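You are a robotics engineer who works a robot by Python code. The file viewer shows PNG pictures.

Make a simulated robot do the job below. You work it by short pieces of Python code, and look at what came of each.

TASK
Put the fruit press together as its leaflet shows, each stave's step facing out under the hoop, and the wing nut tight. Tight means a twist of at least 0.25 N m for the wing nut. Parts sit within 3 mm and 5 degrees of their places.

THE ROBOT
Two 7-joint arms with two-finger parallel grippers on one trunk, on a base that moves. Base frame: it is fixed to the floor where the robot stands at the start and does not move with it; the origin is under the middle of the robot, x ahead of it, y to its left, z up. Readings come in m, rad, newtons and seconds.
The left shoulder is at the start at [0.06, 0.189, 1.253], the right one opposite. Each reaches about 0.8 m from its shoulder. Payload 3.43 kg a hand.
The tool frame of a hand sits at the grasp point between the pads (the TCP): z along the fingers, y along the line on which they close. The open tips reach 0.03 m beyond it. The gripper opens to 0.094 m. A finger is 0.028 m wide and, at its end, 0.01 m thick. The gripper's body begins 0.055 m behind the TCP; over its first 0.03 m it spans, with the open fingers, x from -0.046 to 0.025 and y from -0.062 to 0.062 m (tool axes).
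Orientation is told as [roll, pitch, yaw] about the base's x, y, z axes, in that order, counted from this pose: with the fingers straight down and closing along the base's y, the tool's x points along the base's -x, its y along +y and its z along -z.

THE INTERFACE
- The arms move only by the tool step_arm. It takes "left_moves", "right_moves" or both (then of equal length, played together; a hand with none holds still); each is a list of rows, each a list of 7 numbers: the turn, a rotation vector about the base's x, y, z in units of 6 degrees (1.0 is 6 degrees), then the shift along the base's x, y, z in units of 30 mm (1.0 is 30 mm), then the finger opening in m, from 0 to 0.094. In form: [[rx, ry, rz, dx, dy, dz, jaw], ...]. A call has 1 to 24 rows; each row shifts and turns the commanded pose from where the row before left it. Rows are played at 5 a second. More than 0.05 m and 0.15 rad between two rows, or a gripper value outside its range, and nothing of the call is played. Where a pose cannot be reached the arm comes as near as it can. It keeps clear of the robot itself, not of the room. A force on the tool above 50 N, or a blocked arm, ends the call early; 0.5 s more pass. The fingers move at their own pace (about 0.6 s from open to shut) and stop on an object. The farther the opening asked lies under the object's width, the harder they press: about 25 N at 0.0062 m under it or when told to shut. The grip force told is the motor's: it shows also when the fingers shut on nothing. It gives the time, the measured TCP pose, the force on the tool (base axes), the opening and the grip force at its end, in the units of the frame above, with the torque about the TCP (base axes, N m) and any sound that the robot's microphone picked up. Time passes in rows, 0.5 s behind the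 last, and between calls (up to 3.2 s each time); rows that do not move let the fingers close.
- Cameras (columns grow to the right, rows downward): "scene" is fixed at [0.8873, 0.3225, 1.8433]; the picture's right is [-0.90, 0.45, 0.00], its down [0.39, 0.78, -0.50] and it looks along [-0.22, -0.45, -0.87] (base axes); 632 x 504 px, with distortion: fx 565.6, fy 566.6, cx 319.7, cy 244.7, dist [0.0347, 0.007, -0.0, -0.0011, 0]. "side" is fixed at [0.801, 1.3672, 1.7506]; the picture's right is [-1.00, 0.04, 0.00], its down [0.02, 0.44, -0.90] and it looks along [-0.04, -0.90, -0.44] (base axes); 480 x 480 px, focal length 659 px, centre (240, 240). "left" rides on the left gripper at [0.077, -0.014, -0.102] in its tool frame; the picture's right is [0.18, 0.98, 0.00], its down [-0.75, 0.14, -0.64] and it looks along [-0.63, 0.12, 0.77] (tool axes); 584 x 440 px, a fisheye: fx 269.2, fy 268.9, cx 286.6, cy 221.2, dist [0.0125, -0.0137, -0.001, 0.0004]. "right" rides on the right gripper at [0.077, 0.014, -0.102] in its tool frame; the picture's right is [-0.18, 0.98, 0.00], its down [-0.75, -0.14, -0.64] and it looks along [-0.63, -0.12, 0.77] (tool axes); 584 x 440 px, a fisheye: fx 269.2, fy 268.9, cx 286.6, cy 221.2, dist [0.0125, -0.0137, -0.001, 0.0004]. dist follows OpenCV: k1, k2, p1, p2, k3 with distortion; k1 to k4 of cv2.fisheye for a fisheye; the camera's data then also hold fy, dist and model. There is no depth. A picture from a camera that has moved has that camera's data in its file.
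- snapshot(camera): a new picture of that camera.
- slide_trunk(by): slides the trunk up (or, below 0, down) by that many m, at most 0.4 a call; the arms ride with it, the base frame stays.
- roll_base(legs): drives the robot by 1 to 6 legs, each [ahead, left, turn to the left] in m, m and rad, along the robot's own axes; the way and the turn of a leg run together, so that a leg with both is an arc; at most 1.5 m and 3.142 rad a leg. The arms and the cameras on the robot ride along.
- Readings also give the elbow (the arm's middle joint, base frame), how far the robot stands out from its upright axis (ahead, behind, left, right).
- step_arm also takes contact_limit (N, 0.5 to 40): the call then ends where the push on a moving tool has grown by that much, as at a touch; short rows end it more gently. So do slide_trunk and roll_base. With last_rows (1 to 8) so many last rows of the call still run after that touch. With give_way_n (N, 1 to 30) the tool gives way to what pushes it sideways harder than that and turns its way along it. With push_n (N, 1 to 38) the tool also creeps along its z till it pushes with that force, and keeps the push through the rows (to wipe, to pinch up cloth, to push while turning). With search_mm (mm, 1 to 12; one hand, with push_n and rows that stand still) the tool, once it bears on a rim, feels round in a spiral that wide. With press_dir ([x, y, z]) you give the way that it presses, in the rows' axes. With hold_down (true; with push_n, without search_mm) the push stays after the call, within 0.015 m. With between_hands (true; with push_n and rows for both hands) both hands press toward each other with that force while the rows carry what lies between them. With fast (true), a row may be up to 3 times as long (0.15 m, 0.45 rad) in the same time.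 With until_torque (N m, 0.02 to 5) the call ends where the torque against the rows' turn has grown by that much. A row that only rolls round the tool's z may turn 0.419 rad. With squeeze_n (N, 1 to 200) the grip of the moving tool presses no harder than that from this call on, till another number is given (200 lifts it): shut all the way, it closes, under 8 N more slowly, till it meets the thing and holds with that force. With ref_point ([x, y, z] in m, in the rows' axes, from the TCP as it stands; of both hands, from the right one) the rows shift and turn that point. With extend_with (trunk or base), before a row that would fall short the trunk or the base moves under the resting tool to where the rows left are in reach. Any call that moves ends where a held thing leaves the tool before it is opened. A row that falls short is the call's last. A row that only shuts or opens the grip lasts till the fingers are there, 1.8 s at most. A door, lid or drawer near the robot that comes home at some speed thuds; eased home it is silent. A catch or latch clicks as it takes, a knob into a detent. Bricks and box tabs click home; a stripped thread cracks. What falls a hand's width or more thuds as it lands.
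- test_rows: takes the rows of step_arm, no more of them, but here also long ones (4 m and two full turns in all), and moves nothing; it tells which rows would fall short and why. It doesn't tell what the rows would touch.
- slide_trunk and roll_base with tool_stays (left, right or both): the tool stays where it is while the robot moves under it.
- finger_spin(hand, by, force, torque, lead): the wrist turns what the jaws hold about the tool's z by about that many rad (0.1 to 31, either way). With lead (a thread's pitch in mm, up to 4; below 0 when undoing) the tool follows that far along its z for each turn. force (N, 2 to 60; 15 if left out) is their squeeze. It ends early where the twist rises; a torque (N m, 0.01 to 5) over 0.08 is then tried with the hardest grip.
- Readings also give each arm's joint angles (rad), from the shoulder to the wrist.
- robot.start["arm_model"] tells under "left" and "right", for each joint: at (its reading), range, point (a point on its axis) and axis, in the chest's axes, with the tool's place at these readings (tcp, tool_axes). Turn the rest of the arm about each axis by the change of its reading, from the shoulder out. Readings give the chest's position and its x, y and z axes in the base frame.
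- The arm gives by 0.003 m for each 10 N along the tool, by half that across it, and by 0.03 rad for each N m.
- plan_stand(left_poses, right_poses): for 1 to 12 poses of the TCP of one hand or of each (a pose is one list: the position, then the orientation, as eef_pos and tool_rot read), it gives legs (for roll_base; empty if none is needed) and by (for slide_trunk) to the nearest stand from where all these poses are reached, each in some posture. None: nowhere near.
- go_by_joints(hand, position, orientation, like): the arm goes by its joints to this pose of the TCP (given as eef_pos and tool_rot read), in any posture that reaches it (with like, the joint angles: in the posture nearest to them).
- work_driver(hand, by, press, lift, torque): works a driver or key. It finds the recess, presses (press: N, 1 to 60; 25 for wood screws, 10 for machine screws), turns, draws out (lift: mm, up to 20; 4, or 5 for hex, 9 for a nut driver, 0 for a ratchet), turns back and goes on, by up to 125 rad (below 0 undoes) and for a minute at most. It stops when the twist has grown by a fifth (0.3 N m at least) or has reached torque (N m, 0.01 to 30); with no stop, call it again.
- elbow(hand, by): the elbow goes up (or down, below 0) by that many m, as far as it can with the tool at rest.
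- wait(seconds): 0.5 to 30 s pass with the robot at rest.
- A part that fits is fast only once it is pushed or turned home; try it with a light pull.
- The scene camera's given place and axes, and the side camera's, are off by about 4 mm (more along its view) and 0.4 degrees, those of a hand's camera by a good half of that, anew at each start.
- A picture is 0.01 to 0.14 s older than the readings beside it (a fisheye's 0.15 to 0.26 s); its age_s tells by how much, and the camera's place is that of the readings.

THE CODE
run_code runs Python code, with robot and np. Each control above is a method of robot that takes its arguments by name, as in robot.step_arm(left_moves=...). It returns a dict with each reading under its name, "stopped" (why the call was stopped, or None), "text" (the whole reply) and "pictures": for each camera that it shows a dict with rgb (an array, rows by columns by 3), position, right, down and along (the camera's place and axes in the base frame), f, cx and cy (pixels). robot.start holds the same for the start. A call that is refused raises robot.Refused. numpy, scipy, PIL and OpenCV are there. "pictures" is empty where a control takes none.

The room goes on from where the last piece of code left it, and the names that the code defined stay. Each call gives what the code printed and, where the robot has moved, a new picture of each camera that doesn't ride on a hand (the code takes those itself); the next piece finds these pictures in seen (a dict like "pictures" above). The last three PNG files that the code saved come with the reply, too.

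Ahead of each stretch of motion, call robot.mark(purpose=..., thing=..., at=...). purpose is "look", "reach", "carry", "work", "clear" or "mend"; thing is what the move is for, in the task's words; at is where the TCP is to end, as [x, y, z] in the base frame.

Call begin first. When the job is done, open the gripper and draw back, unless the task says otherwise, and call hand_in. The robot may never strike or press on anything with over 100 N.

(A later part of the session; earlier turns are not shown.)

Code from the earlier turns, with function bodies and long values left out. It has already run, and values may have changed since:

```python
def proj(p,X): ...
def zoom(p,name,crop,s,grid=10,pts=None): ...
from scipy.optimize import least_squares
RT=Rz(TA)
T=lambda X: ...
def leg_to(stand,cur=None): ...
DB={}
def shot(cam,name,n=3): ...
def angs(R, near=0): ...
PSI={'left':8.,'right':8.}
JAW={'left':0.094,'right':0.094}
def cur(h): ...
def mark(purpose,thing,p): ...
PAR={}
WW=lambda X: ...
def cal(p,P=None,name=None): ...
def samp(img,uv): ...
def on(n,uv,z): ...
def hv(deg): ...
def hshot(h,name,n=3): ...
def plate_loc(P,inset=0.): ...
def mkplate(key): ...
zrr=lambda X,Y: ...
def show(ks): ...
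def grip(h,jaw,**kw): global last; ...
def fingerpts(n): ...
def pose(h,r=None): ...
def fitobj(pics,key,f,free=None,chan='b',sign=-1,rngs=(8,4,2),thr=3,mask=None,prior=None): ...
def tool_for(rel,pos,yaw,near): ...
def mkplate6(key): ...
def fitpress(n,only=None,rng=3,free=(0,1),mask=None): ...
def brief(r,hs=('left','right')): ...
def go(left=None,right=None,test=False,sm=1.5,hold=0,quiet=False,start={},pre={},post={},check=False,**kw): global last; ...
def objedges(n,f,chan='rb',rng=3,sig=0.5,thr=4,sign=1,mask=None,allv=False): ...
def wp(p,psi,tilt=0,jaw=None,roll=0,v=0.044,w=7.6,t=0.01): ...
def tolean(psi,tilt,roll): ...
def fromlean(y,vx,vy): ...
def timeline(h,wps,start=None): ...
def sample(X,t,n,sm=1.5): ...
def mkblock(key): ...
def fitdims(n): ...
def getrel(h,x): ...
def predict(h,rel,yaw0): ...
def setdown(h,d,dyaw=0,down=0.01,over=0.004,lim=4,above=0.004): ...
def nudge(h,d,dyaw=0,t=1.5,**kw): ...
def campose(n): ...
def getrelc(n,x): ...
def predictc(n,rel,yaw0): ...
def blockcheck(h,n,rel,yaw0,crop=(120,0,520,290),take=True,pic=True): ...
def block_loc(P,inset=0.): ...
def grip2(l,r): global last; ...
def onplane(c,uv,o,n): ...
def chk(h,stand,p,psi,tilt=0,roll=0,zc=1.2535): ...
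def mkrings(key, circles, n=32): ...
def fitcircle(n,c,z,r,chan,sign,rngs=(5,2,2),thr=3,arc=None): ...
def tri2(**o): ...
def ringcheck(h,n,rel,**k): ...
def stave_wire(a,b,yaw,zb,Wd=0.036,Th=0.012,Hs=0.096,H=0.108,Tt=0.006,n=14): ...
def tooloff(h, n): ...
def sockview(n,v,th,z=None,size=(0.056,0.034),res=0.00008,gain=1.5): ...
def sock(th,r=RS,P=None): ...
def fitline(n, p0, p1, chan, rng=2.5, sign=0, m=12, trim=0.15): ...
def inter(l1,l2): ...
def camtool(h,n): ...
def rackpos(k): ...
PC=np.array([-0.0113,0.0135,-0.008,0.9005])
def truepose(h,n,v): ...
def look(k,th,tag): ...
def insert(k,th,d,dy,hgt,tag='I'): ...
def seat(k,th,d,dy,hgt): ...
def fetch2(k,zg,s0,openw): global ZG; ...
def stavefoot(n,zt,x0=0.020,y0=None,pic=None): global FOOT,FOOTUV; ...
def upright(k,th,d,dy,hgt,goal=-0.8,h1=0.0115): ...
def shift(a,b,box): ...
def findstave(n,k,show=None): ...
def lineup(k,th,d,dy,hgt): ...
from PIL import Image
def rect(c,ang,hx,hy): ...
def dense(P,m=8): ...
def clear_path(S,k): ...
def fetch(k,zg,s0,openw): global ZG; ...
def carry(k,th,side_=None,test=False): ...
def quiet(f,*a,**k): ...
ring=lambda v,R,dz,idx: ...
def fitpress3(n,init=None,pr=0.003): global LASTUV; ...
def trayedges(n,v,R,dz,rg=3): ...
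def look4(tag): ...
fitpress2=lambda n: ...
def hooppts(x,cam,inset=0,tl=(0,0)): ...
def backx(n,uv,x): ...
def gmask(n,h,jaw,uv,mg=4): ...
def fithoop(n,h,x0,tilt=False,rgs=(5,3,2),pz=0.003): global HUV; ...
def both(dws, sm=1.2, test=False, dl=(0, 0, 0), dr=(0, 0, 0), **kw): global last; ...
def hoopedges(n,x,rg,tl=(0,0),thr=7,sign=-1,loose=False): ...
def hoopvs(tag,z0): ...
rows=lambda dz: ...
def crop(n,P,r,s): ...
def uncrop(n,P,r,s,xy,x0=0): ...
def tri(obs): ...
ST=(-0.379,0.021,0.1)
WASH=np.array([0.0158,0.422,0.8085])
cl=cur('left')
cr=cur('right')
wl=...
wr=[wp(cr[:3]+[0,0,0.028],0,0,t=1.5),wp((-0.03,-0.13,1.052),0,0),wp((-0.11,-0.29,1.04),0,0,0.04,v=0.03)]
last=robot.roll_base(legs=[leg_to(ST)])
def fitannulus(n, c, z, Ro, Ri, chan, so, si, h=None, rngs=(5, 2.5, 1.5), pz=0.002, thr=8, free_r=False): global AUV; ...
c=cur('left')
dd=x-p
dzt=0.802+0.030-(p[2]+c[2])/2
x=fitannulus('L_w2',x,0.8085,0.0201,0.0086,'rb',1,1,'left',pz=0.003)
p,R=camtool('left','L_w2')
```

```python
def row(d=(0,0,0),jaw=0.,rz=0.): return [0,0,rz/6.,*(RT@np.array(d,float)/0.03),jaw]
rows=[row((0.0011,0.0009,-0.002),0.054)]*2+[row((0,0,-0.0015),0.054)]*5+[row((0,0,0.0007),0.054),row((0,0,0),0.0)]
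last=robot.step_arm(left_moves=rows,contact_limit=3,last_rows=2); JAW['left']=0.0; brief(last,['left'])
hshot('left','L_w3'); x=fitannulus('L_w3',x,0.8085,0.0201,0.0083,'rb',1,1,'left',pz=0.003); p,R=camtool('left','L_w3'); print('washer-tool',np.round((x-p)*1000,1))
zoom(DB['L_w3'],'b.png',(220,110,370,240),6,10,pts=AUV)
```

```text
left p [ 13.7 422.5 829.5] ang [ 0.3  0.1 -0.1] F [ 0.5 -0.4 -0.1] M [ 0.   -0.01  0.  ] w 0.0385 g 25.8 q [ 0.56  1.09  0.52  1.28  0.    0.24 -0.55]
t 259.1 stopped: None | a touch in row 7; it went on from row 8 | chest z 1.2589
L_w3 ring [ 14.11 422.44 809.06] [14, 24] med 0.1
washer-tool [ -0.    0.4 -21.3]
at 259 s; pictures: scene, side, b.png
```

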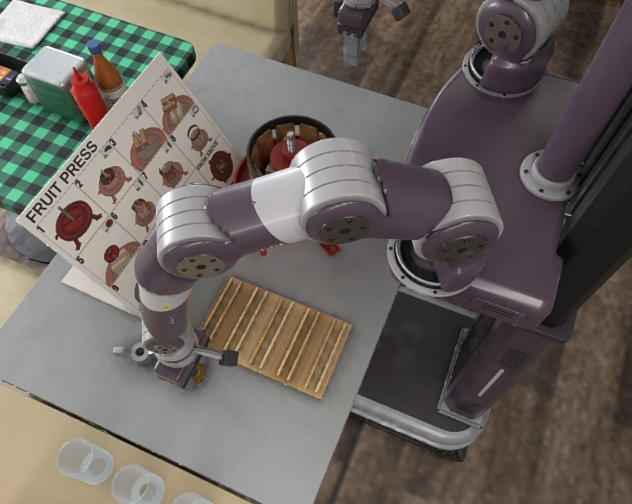

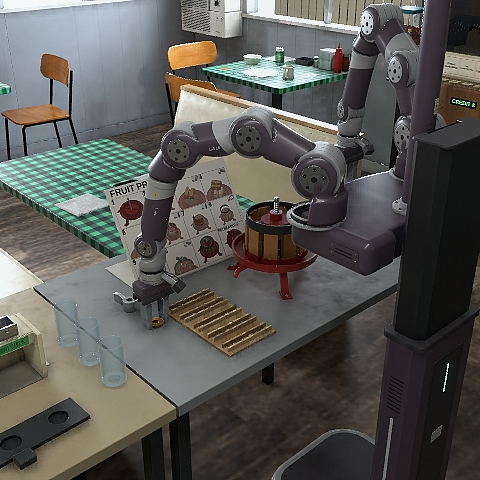

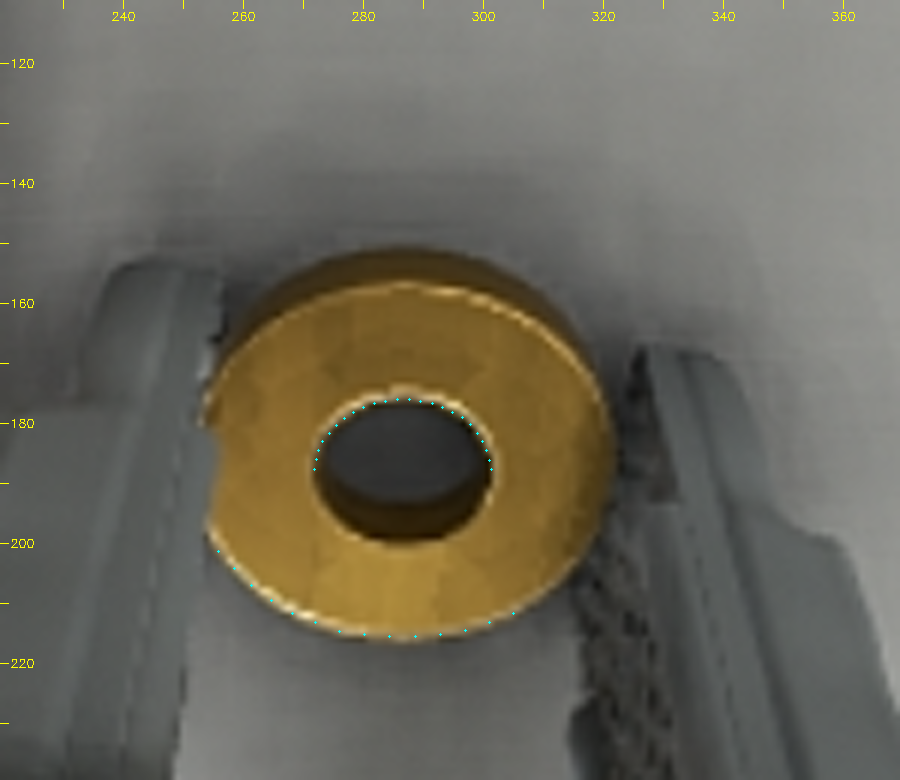

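```python
WREL=x-p; c=cur('left'); SP=np.array([PC[0]-0.0015,PC[1],1.044])
w=[wp(c[:3]+[0,0,0.03],0,0,v=0.025),wp((0.004,0.33,0.97),0,0),wp((-0.008,0.17,1.08),0,0),wp((SP[0],SP[1]+0.03,1.094),0,0),wp((SP[0],SP[1],1.090),0,0,v=0.025),wp((SP[0],SP[1],1.081),0,0,v=0.012)]
mark('carry','washer',(SP[0],SP[1],1.031))
go(w,None,check=True,sm=1.2)
hshot('left','L_w4'); p,R=camtool('left','L_w4'); x=fitannulus('L_w4',p+WREL,p[2]+WREL[2],0.0201,0.0083,'g',1,1,'left',pz=0.002); print('washer-tool',np.round((x-p)*1000,1))
v=fitpress3('L_w4',pr=0.0005)
Image.fromarray(DB['L_w4']['rgb']).resize((1168,880),Image.LANCZOS).save('a.png'); zoom(DB['L_w4'],'b.png',(220,90,370,240),6,10,pts=AUV)
```

```text
left p [ -11.1   16.1 1082.9] ang [-0.2  0.  -0.1] F [ 0.4  0.5 -0.9] M [-0.04  0.01  0.01] w 0.0382 g 25.2 q [-0.56  0.35  0.44  1.77 -0.    0.58  0.56]
t 263.0 stopped: None |  | chest z 1.2589
  err left [ 1.7  2.6  1.9 -0.2  0.  -0.1] 15 rows 
L_w4 ring [ -12.07   14.53 1062.41] [14, 24] med 0.1
washer-tool [ -0.8   0.4 -20. ]
L_w4 press [-12.4  14.7  -8.  902.1] n 1 33 med 0.06 tray only [-0.   0.   0.  -0.1]
at 263 s; pictures: scene, side, a.png, b.png
```

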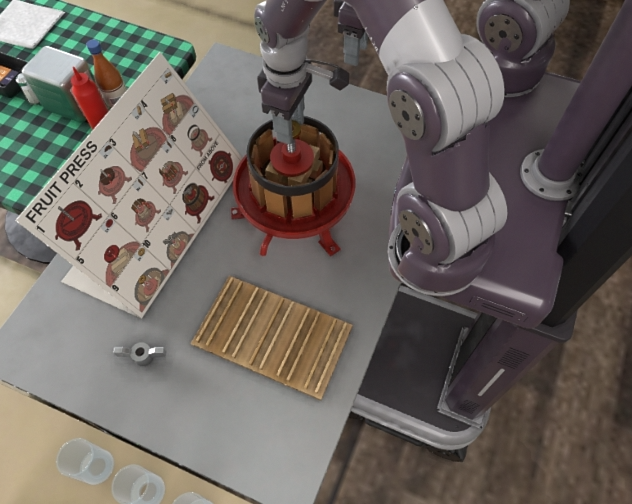

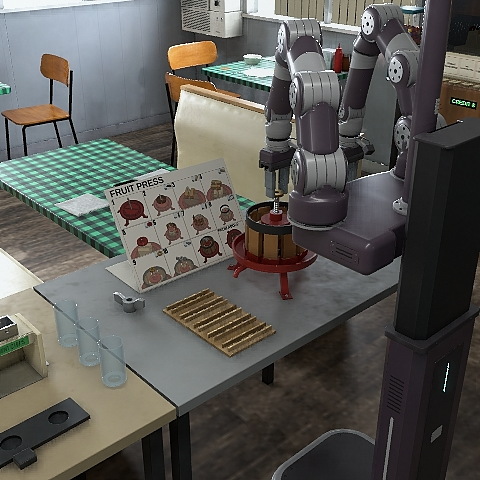

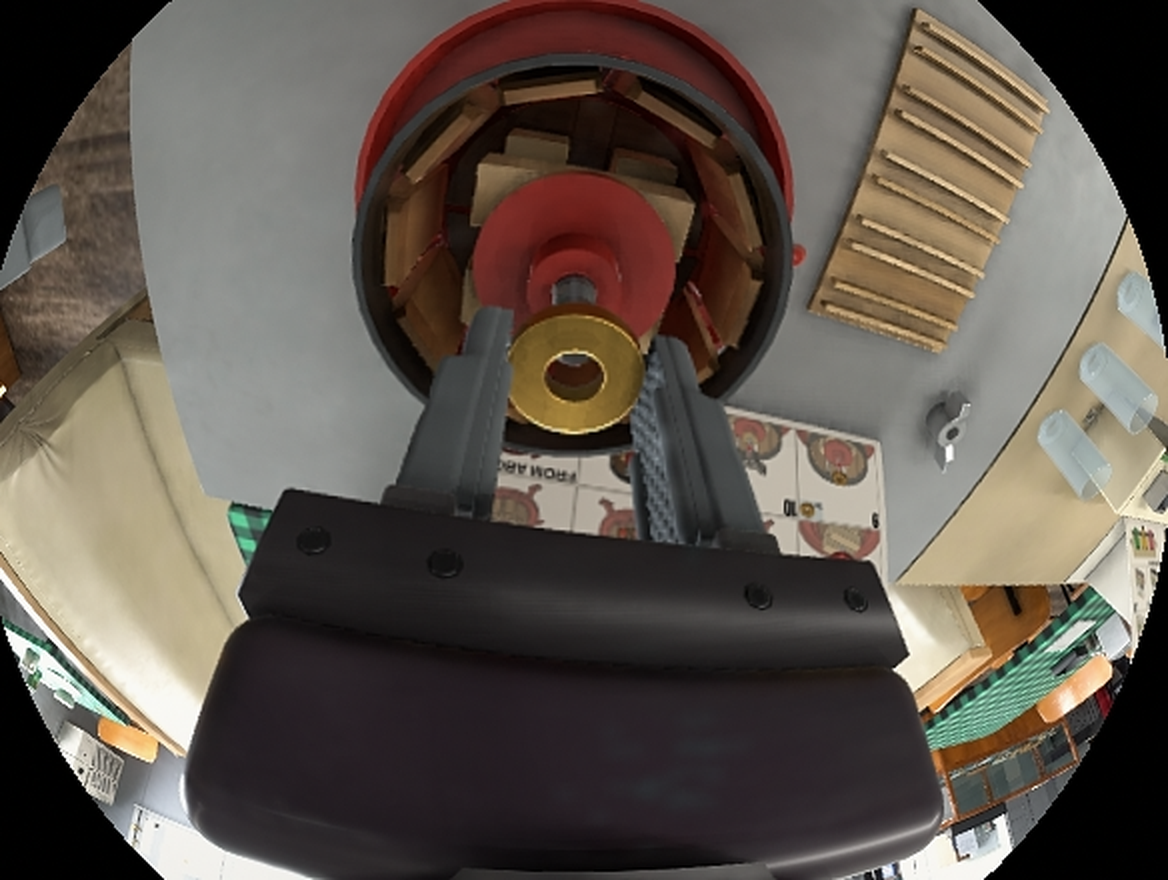

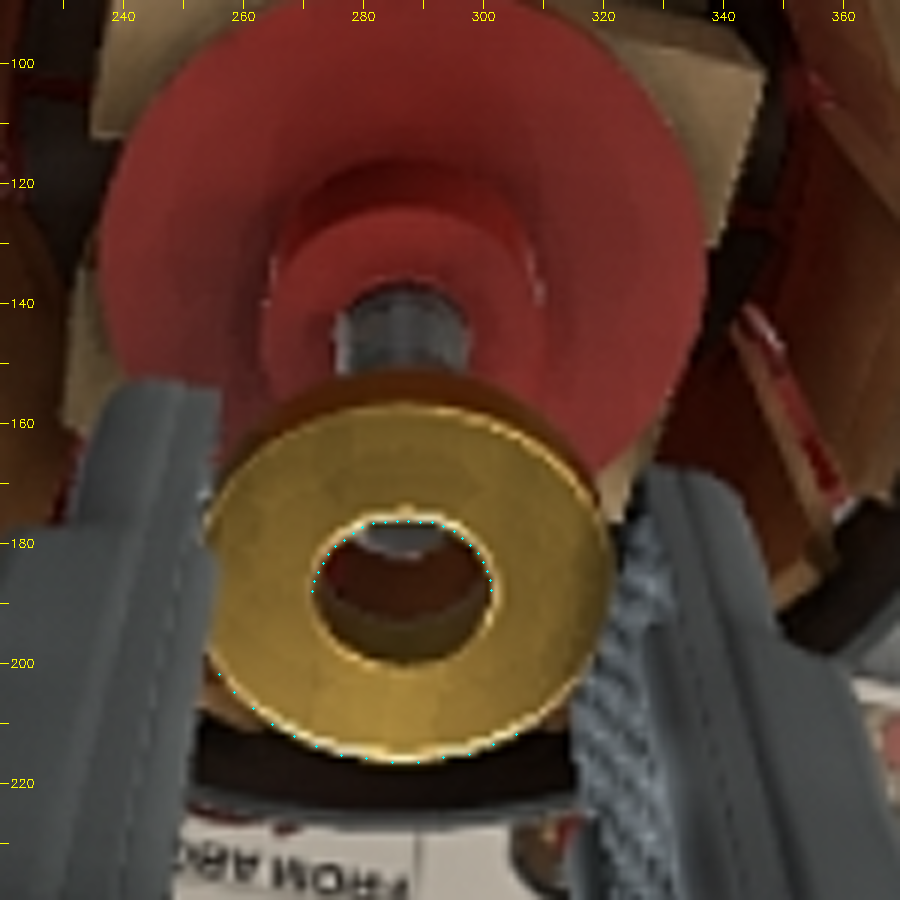

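```python
print(on('L_w4',(287,182.3),1.0452), fitcircle('L_w4',v,0.9825,0.042,'rg',1))
rows=[row((-0.0018,0,-0.005))]+[row((0,0,-0.0048))]*11
last=robot.step_arm(left_moves=rows,contact_limit=7,give_way_n=2); brief(last,['left'])
hshot('left','L_w5'); p,R=camtool('left','L_w5'); v=fitpress3('L_w5',pr=0.0005); print(p,'washer bottom above rim',p[2]-0.0295-v[3])
zoom(DB['L_w5'],'b.png',(200,100,390,280),5,10)
```

```text
L_w4 circle [-12.06  14.62  41.68] z 0.9825 35 0.08
[-0.0059  0.0159  1.0452] [-0.0121  0.0146  0.0417]
left p [ -10.    14.3 1030.4] ang [-0.2  0.1 -0.1] F [-0.3 -0.5  1. ] M [-0.03  0.03  0.02] w 0.0381 g 24.8 q [-0.56  0.45  0.5   1.73 -0.    0.45  0.56]
t 266.0 stopped: stopped in row 12 (left hand): the force on the tool changed by as much as was asked; the commanded pose now lies on the row's line, as far along as the tool got |  | chest z 1.2587
L_w5 press [-11.4  11.9  -8.1 901. ] n 5 25 med 0.07 tray only [-0.2 -0.   0.1 -0.5]
[-0.0113  0.0119  1.0295] washer bottom above rim 0.09896307947138183
at 266 s; pictures: scene, side, b.png
```

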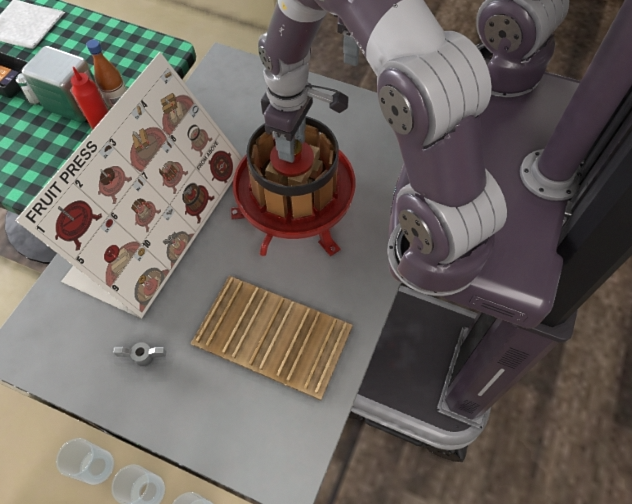

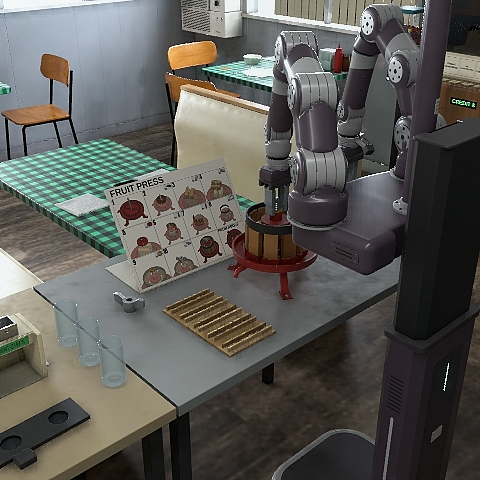

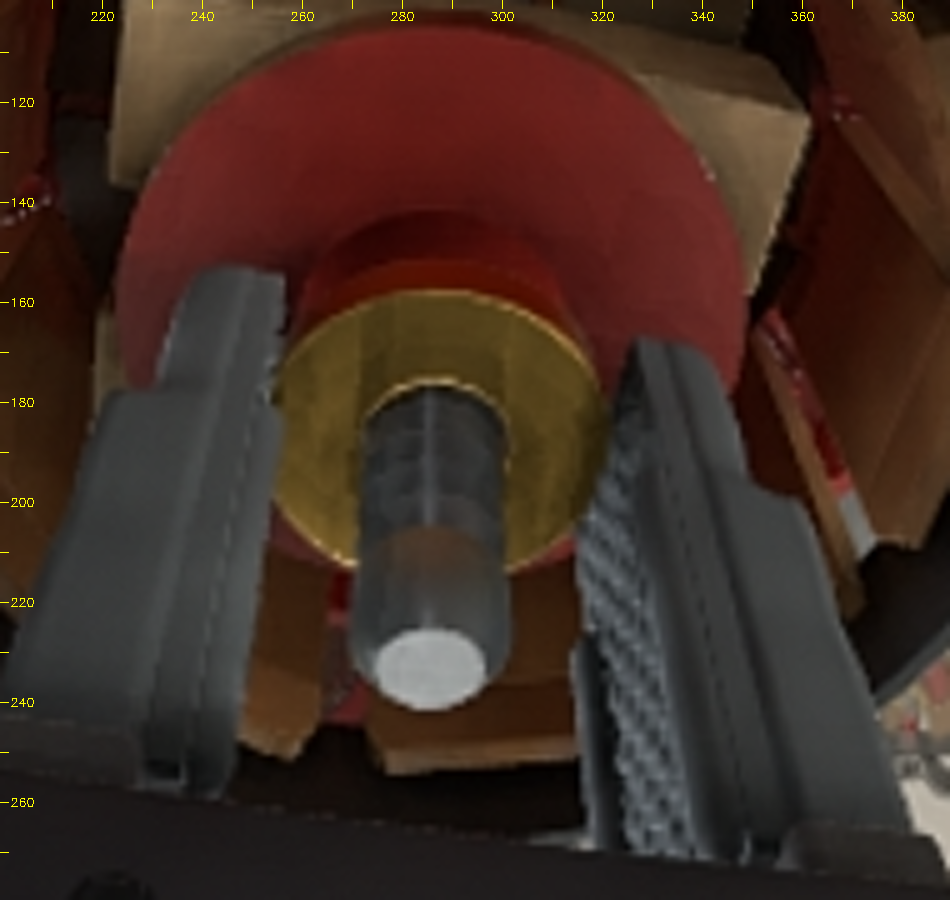

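```python
c=cur('left'); NUT=np.array([0.116,0.4315,0.8335]); NPS=22.7
w=[wp(c[:3]+[0,0,0.058],0,0,v=0.032),wp((0.0,0.08,1.095),3,0),wp((0.05,0.27,1.03),12,0,0.056),wp((0.105,0.415,0.945),NPS-1,0),wp((NUT[0],NUT[1],0.915),NPS,0,v=0.03),wp((NUT[0],NUT[1],0.888),NPS,0,v=0.022)]
mark('reach','wing nut',(NUT[0],NUT[1],0.843))
go(w,None,check=True,pre={'left':0.054},sm=1.2)
hshot('left','L_n1'); p,R=camtool('left','L_n1'); x=fitannulus('L_n1',NUT,0.8335,0.0179,0.0083,'l',1,1,'left',rngs=(7,3,1.5),pz=0.002); print('nut-tool',np.round((x-p)*1000,1))
zoom(DB['L_n1'],'a.png',(210,90,380,270),5,10,pts=AUV)
```

```text
left p [113.6 433.6 887.2] ang [22.7  0.   0.2] F [-0.   0.1 -0.2] M [0.03 0.   0.01] w 0.055 g 0.1 q [ 0.47  1.17  0.34  1.03  0.01  0.6  -0.08]
t 270.7 stopped: None |  | chest z 1.2585
  err left [-2.4  2.1 -0.8 -0.   0.   0.2] 16 rows 
L_n1 ring [116.56 429.25 833.71] [25, 24] med 0.09
nut-tool [  2.5  -2.5 -54.6]
at 271 s; pictures: scene, side, a.png
```

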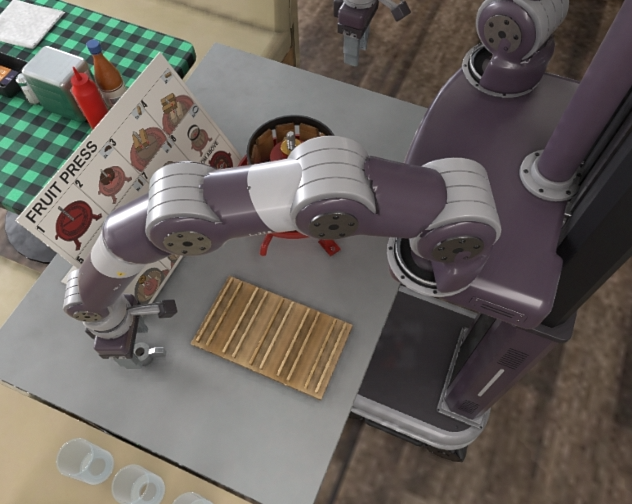

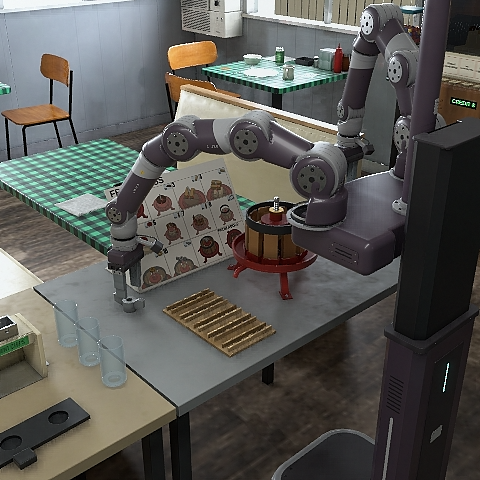

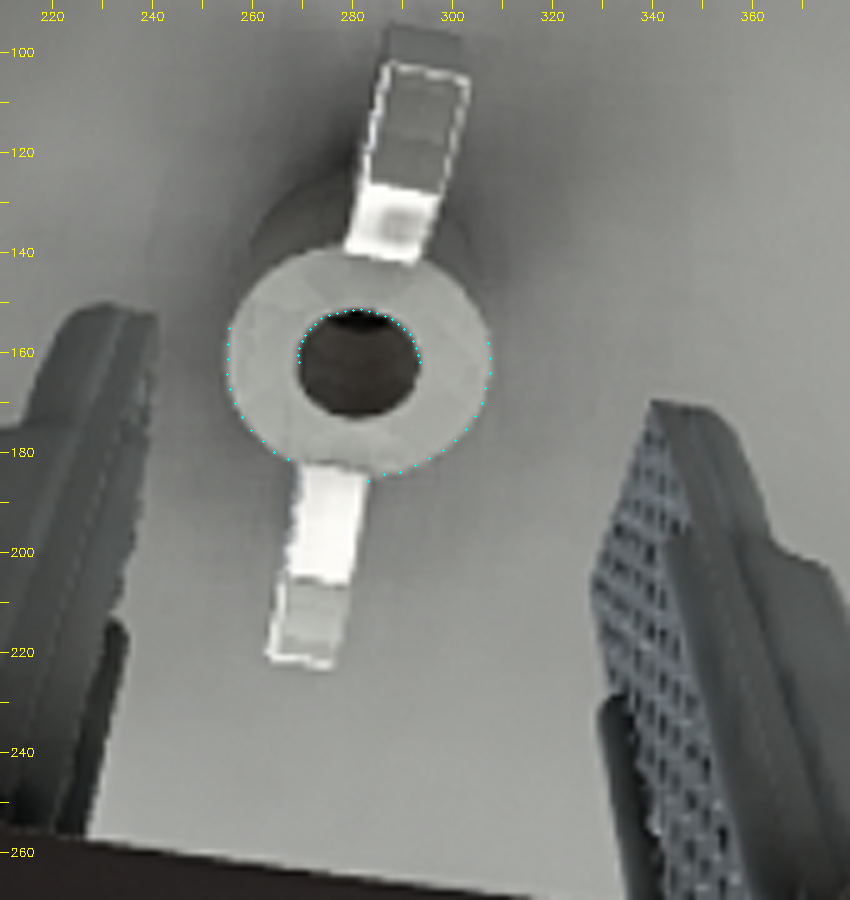

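```python
c=cur('left'); dd=x-p; dz=dd[2]+0.012; dd[2]=0
a_=on('L_n1',(295,104),0.846); b_=on('L_n1',(269.5,221.5),0.846); print('wings',np.degrees(np.arctan2(*(b_-a_)[[1,0]])),np.linalg.norm(b_-a_))
go([wp(c[:3]+dd+[0,0,-0.014],NPS,0,v=0.016),wp(c[:3]+dd+[0,0,dz],NPS,0,0.047,v=0.012)],None,sm=0.8)
hshot('left','L_n2'); p,R=camtool('left','L_n2'); x=fitannulus('L_n2',x,0.8335,0.0179,0.0083,'l',1,1,'left',rngs=(7,3,1.5),pz=0.002); print('nut-tool',np.round((x-p)*1000,1),np.round(R.T@(x-p)*1000,1))
zoom(DB['L_n2'],'a.png',(210,90,380,290),5,10,pts=AUV)
```

```text
wings 22.30619626687407 0.08736417881529085
left p [117.3 430.7 845.3] ang [22.7  0.  -0.1] F [ 0.  -0.3  0. ] M [ 0.01  0.02 -0.01] w 0.047 g 0.1 q [ 0.46  1.31  0.31  0.92 -0.    0.6  -0.06]
t 272.4 stopped: None |  | chest z 1.2585
  err left [ 1.2 -0.4  0.7  0.   0.  -0.1] 5 rows 
L_n2 ring [114.91 430.84 831.74] [18, 24] med 0.11
nut-tool [ -0.7   1.3 -12.7] [ 0.1  1.5 12.7]
at 272 s; pictures: scene, side, a.png
```

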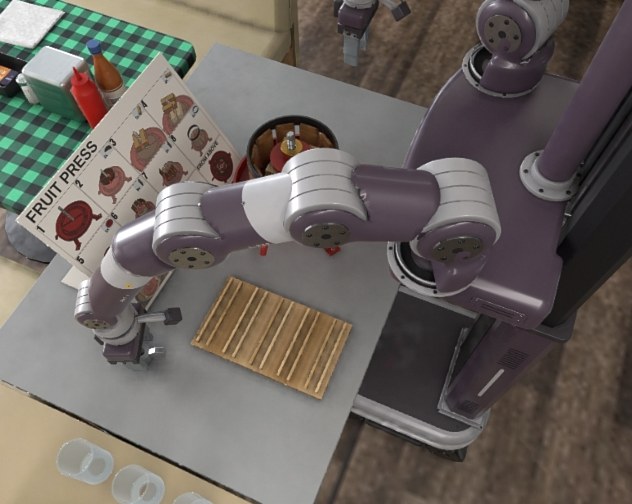

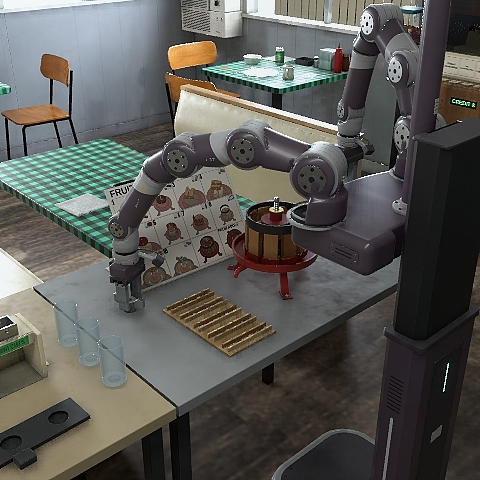

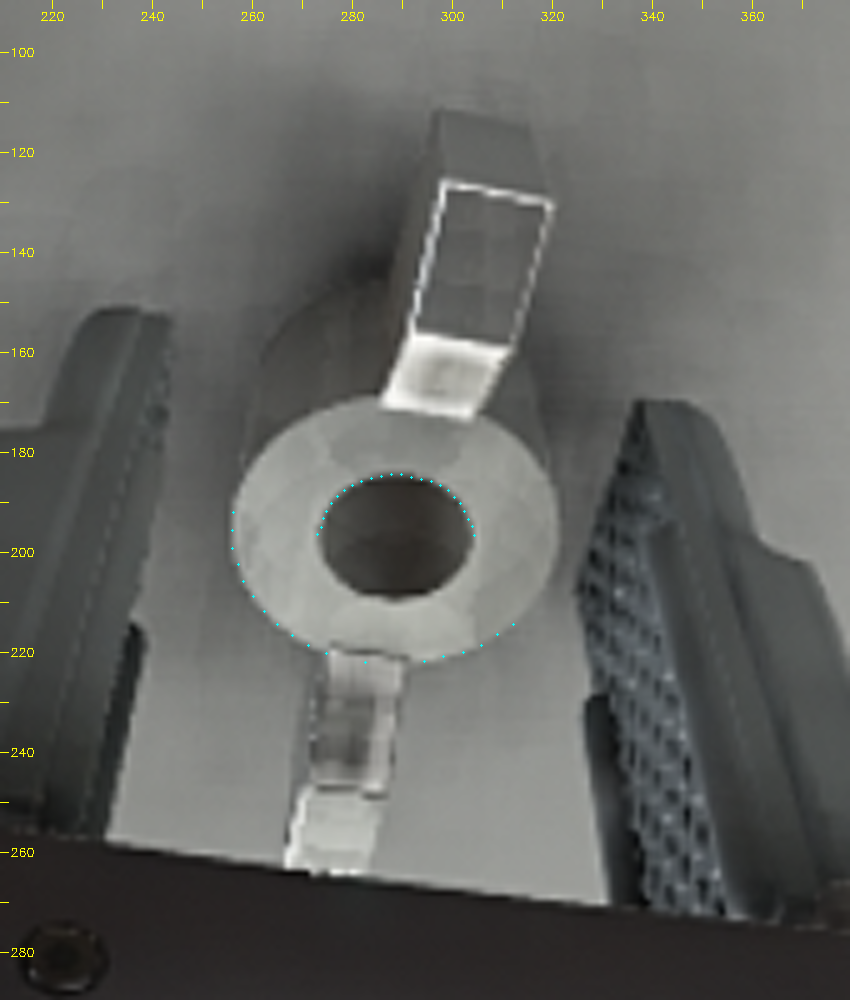

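```python
c=cur('left'); grip('left',0.0)
hshot('left','L_n3'); p,R=camtool('left','L_n3'); x=fitannulus('L_n3',p+R@np.array([0,0.0003,0.0127]),p[2]-0.0127,0.0179,0.0083,'l',1,1,'left',rngs=(4,2,1.5),pz=0.002); NREL=R.T@(x-p); print('nut in tool',np.round(NREL*1000,1))
assert 0.033<last['left_gripper_width']<0.037
SP=np.array([-0.0117,0.0135]); PS0=110
c=cur('left')
w=[wp(c[:3]+[0,0,0.03],NPS,0,v=0.025),wp((0.075,0.36,0.975),42,0),wp((0.012,0.17,1.092),85,0),wp((SP[0]+0.004,SP[1]+0.03,1.109),PS0-3,0),wp((SP[0],SP[1],1.105),PS0,0,v=0.025),wp((SP[0],SP[1],1.096),PS0,0,v=0.012)]
mark('carry','wing nut',(SP[0],SP[1],1.075))
go(w,None,check=True,sm=1.2)
hshot('left','L_n4'); p,R=camtool('left','L_n4'); x=fitannulus('L_n4',p+R@NREL,p[2]-NREL[2],0.0179,0.0083,'b',1,1,'left',rngs=(4,2,1.5),pz=0.001); print('nut in tool',np.round(R.T@(x-p)*1000,1))
v=fitpress3('L_n4',pr=0.0005); xd=fitcircle('L_n4',v,0.9815+v[3]-0.901,0.042,'rg',1); xn=p+R@(NREL+[0,0,0.031])
print('spindle - nut bottom',np.round((v[:2]-xn[:2])*1000,1),np.round((xd[:2]-xn[:2])*1000,1),'above rim',xn[2]-v[3],angs(R,PS0))
Image.fromarray(DB['L_n4']['rgb']).resize((1168,880),Image.LANCZOS).save('a.png'); zoom(DB['L_n4'],'b.png',(210,70,380,260),5,10,pts=AUV)
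```

```text
left p [117.3 430.4 845.5] ang [22.8  0.1  0. ] F [-0.7  0.6  0.8] M [-0.   -0.06  0.01] w 0.0353 g 25.2 q [ 0.46  1.31  0.31  0.92  0.    0.6  -0.06]
t 273.2 stopped: None |  | chest z 1.2585
L_n3 ring [116.07 428.33 833.58] [10, 24] med 0.1
nut in tool [ 0.3  0.2 12.5]
left p [ -10.6    9.3 1098. ] ang [109.9  -0.2  -0.3] F [ 0.4 -0.2 -3.1] M [-0.02 -0.01 -0.03] w 0.0356 g 24.2 q [-0.57  0.31  0.46  1.74  0.    0.64  2.48]
t 276.9 stopped: None |  | chest z 1.2583
  err left [ 1.1 -4.2  2.  -0.1 -0.2 -0.3] 16 rows 
L_n4 ring [ -13.06    7.49 1083.72] [12, 24] med 0.14
nut in tool [ 0.6  0.2 12.2]
L_n4 press [-11.3  11.1  -8.  899.9] n 2 35 med 0.07 tray only [-0.   0.1 -0.   0.3]
L_n4 circle [-10.58  11.14  41.77] z 0.980380413755485 36 0.18
spindle - nut bottom [2.  3.3] [2.7 3.4] above rim 0.15247655186288267 (np.float64(109.80308105332881), np.float64(-0.07858789300837665), np.float64(-0.2487387952096674))
at 277 s; pictures: scene, side, a.png, b.png
```

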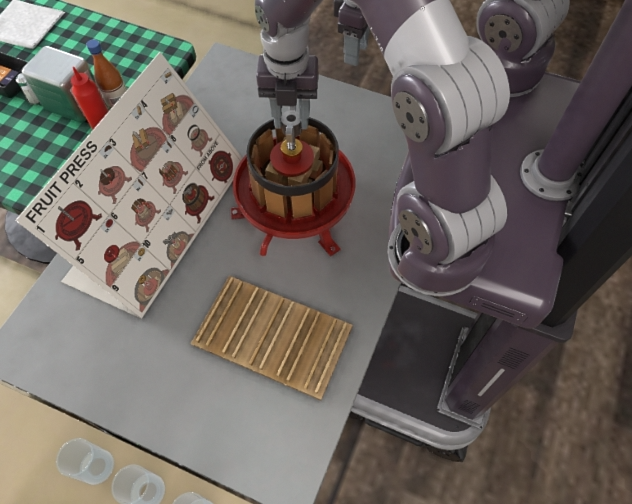

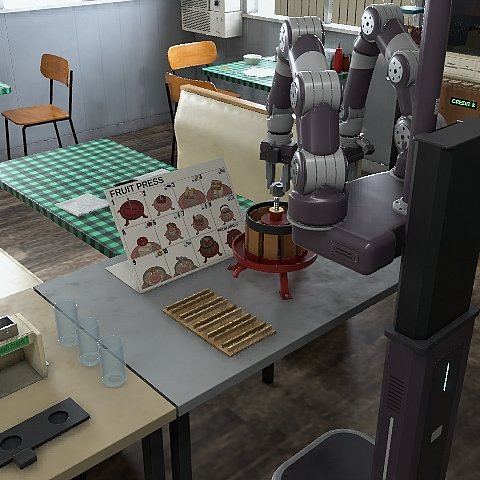

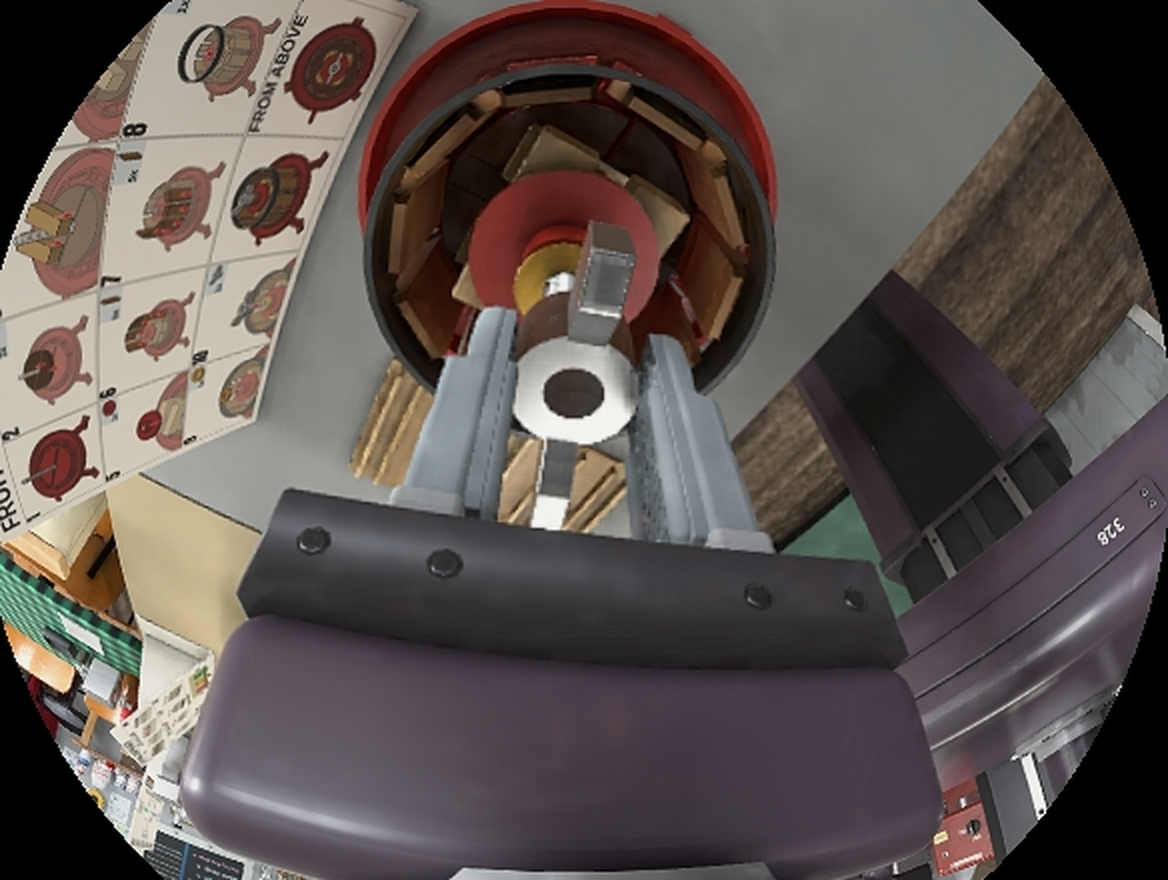

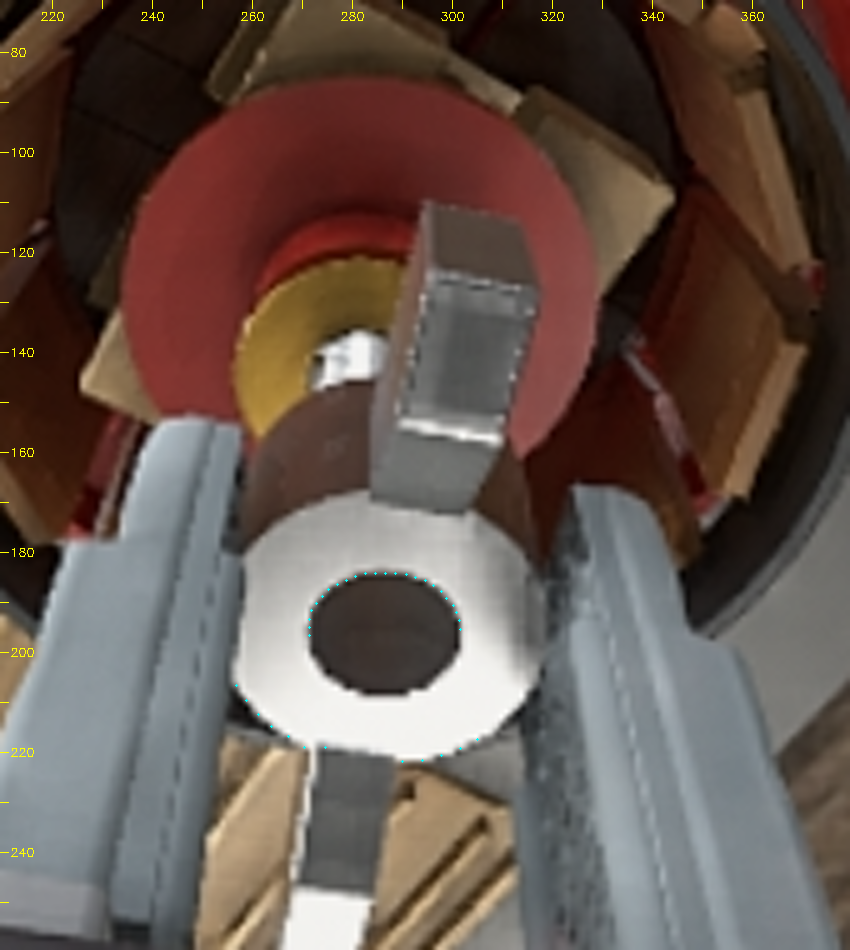

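```python
def nutlook(n,held=True):
    hshot('left',n); p,R=camtool('left',n); x=quiet(fitannulus,n,p+R@NREL,p[2]-NREL[2],0.0179,0.0083,'b',1,1,'left',rngs=(6,2,1.5),pz=0.003)
    v=quiet(fitpress3,n,pr=0.0005); xd=quiet(fitcircle,n,v,0.9815+v[3]-0.901,0.042,'rg',1); xn=p+R@(NREL+[0,0,0.031])
    print('nut in tool',np.round(R.T@(x-p)*1000,1),'| spindle - tool axis',np.round((v[:2]-xn[:2])*1000,1),np.round((xd[:2]-xn[:2])*1000,1),'| nut top above rim',round((x[2]-v[3])*1000,1),'tool above rim',round((p[2]-v[3])*1000,1),'| ang',np.round(angs(R,PSI['left']),2))
    zoom(DB[n],'b.png',(210,70,380,260),5,10,pts=AUV); return v,xd,xn,x
c=cur('left')
go([wp(c[:3]+[0.0022,0.0033,-0.003],PS0,0,t=1.2),wp(c[:3]+[0.0022,0.0033,-0.005],PS0,0,t=1)],None,sm=0.6)
v,xd,xn,x=nutlook('L_n5')
```

```text
left p [ -10.3   15.2 1090.2] ang [109.8  -0.2   0.1] F [ 0.4 -0.6 -3.4] M [ 0.01 -0.03  0.03] w 0.0356 g 24.6 q [-0.56  0.31  0.47  1.74 -0.01  0.62  2.48]
t 278.4 stopped: None |  | chest z 1.2583
  err left [-1.9  2.6 -2.8 -0.2 -0.2  0.1] 3 rows 
nut in tool [ 0.7  0.1 12. ] | spindle - tool axis [-1.1 -0.7] [ 0.1 -0.9] | nut top above rim 178.1 tool above rim 190.1 | ang [109.87  -0.27   0.13]
at 278 s; pictures: scene, side, b.png
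```

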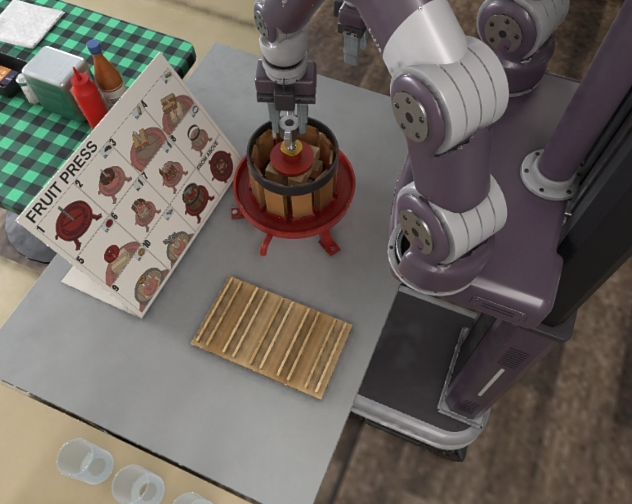

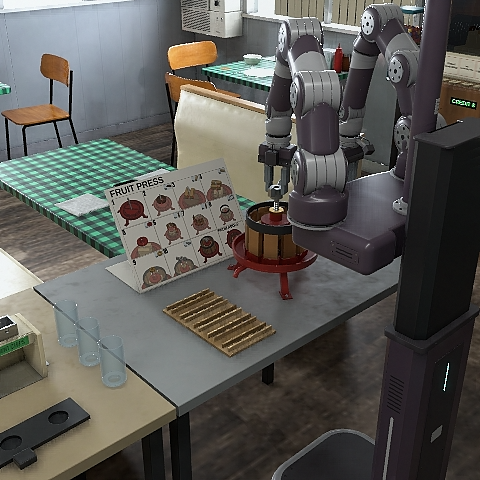

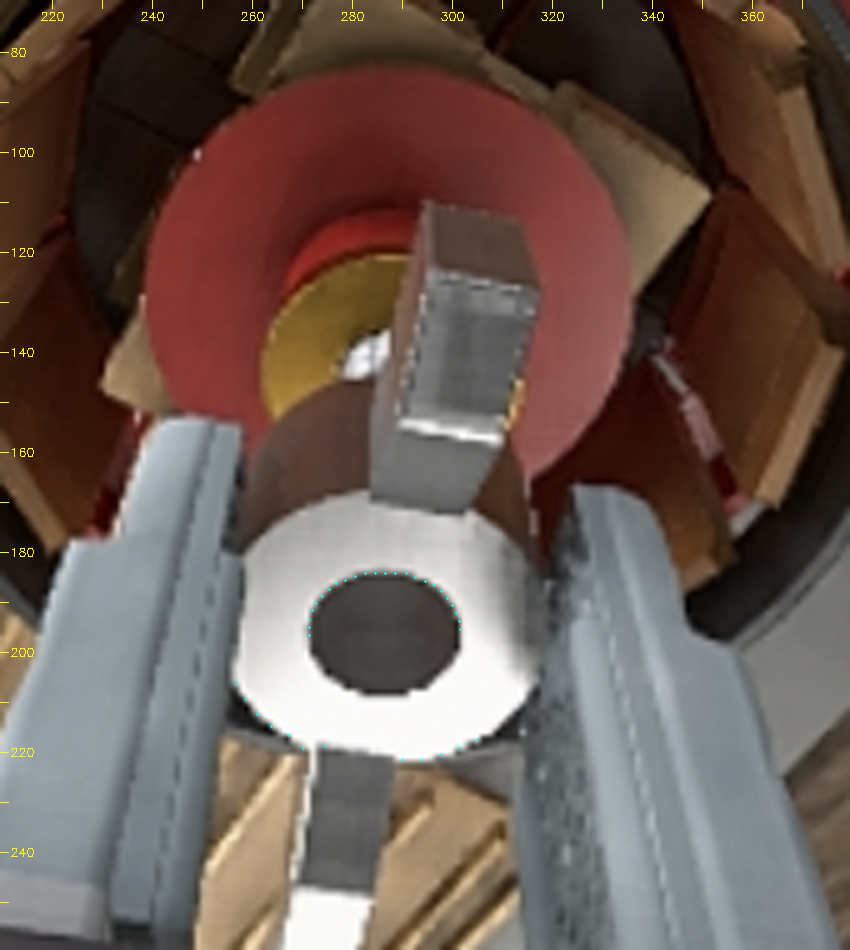

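```python
rows=[row((-0.0006,-0.0006,-0.003))]+[row((0,0,-0.0035))]*12
last=robot.step_arm(left_moves=rows,contact_limit=7,give_way_n=2); brief(last,['left']); print(last['text'][:900])
v,xd,xn,x=nutlook('L_n6')
shot('side','D_n6'); zoom(DB['D_n6'],'a.png',(245,165,310,230),14,10)
```

```text
left p [ -11.1   13.6 1084. ] ang [109.7  -0.3   0.2] F [-1.8 -0.2 -3.4] M [ 0.01 -0.08 -0.02] w 0.0356 g 24.8 q [-0.57  0.33  0.48  1.73 -0.01  0.6   2.49]
t 279.8 stopped: stopped in row 5 (left hand): the force on the tool changed by as much as was asked; the commanded pose now lies on the row's line, as far along as the tool got |  | chest z 1.2581
t: 279.8
left_eef_pos: [0.6341, -0.3045, 1.084]
left_tool_rot: [-0.003, -0.005, 1.05]
left_contact_force: [-1.3, 1.2, -3.4]
left_wrist_torque: [-0.06, -0.06, -0.02]
left_gripper_width: 0.0356
left_grasp_force: 24.8
left_joint angles: [-0.567, 0.328, 0.48, 1.733, -0.01, 0.599, 2.491]
left_elbow: [0.6113, -0.1244, 1.4924]
right_eef_pos: [0.4151, -0.459, 1.0394]
right_tool_rot: [0.004, -0.002, -0.868]
right_contact_force: [-0.5, 0.1, 0.5]
right_wrist_torque: [-0.03, 0.0, -0.01]
right_gripper_width: 0.0399
right_grasp_force: 0.1
right_joint angles: [0.297, 0.387, 0.372, 2.114, 0.017, 0.269, -0.311]
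right_elbow: [0.3711, -0.3599, 1.4963]
left joints allow a turn about the tool's z of: [5.411, -0.524]
trunk travel left (down, up): [-0.831, 0.159]
robot x, y, heading: [0.3992, -0.0097, -0.863]
stands out: [0.438, 0.249, 0.278, 0.325]
chest position: [0.3989, -0.0152, 1.2581]
chest axes: [[0.649
nut in tool [ 1.6  0.1 12.1] | spindle - tool axis [-0.3 -0.9] [ 0.9 -0.9] | nut top above rim 170.0 tool above rim 182.1 | ang [109.85  -0.25   0.14]
at 280 s; pictures: scene, side, b.png, a.png
```

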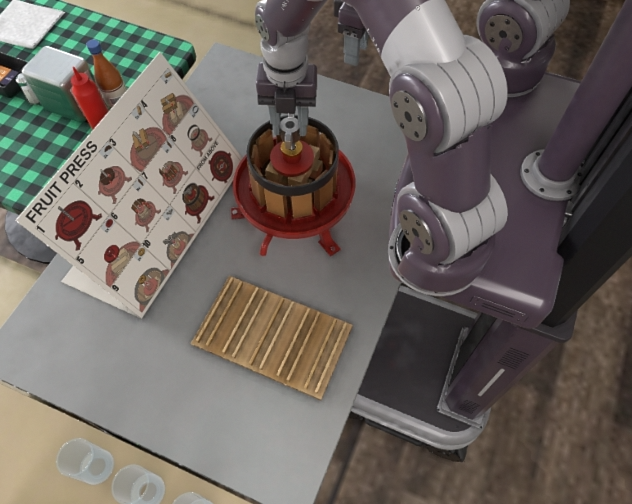

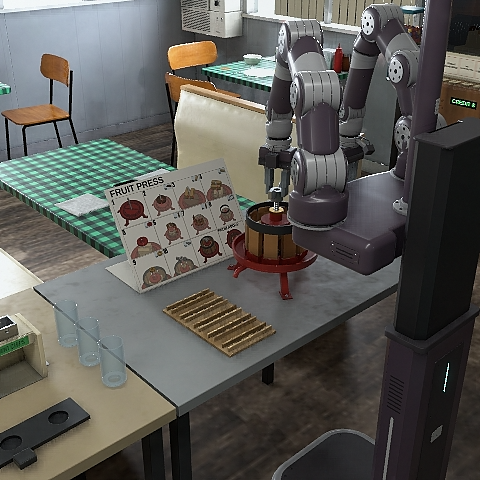

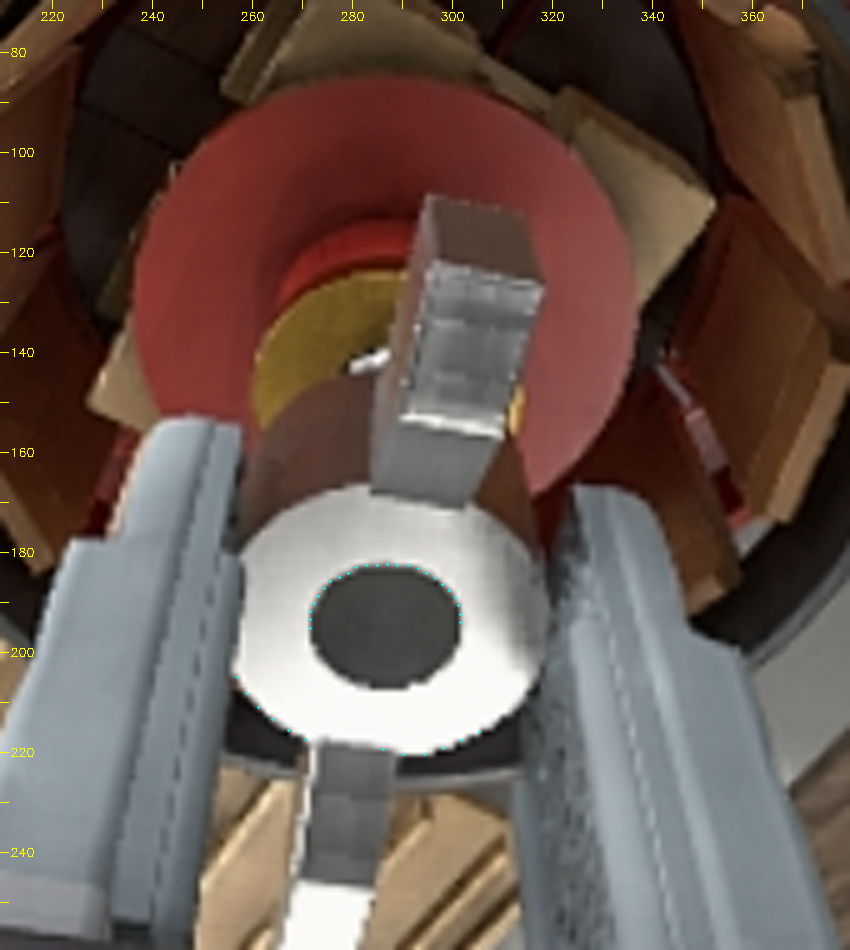

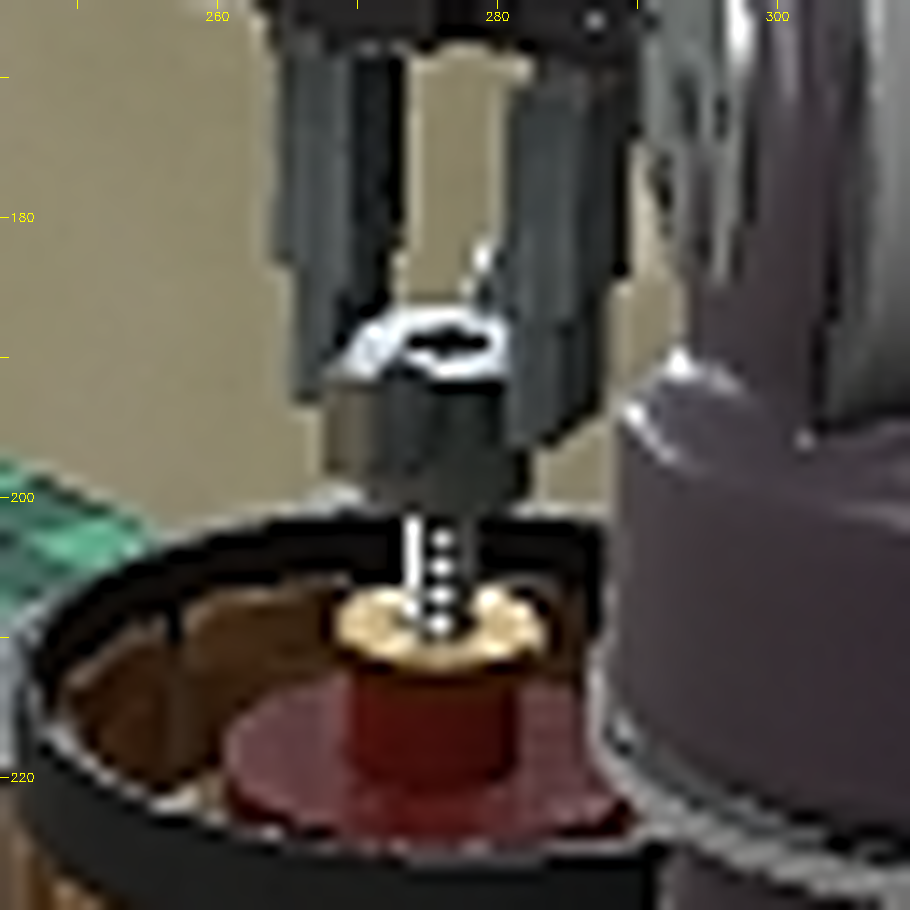

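```python
mark('work','wing nut',(SP[0],SP[1],1.050))
def turn(deg,jaw=0.0,step=22.5,dz=0.0,**kw):
    global last
    n=int(np.ceil(abs(deg)/step-1e-9)); rows=[row((0,0,dz/n),jaw,deg/n)]*n; q0=last['left_joint angles'][6]
    last=robot.step_arm(left_moves=rows,**kw); PSI['left']+=np.degrees(last['left_joint angles'][6]-q0); JAW['left']=jaw; brief(last,['left'])
turn(-270,step=18,push_n=4,until_torque=0.25); print(last['text'][-300:])
v,xd,xn,x=nutlook('L_n7')
shot('side','D_n7'); zoom(DB['D_n7'],'a.png',(245,165,310,230),14,10)
```

```text
left p [  -8.8   14.1 1080.5] ang [-160.6   -0.4    0.3] F [ 0.6  2.  -0.8] M [ 0.03 -0.06  0.  ] w 0.0356 g 25.5 q [-0.56  0.34  0.5   1.72  0.    0.6  -2.24]
t 283.3 stopped: None |  | chest z 1.2583
 the tool's z of: [0.698, -5.236]
trunk travel left (down, up): [-0.831, 0.159]
robot x, y, heading: [0.3993, -0.0098, -0.863]
stands out: [0.471, 0.249, 0.278, 0.325]
chest position: [0.3993, -0.0153, 1.2583]
chest axes: [[0.6494, -0.7605, -0.0014], [0.7605, 0.6494, 0.0007], [0.0004, -0.0015, 1.0]]
nut in tool [ 1.9 -0.  11.9] | spindle - tool axis [0.6 0.1] [1.9 0.4] | nut top above rim 165.3 tool above rim 177.2 | ang [-160.58   -0.33    0.42]
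at 283 s; pictures: scene, side, b.png, a.png
```

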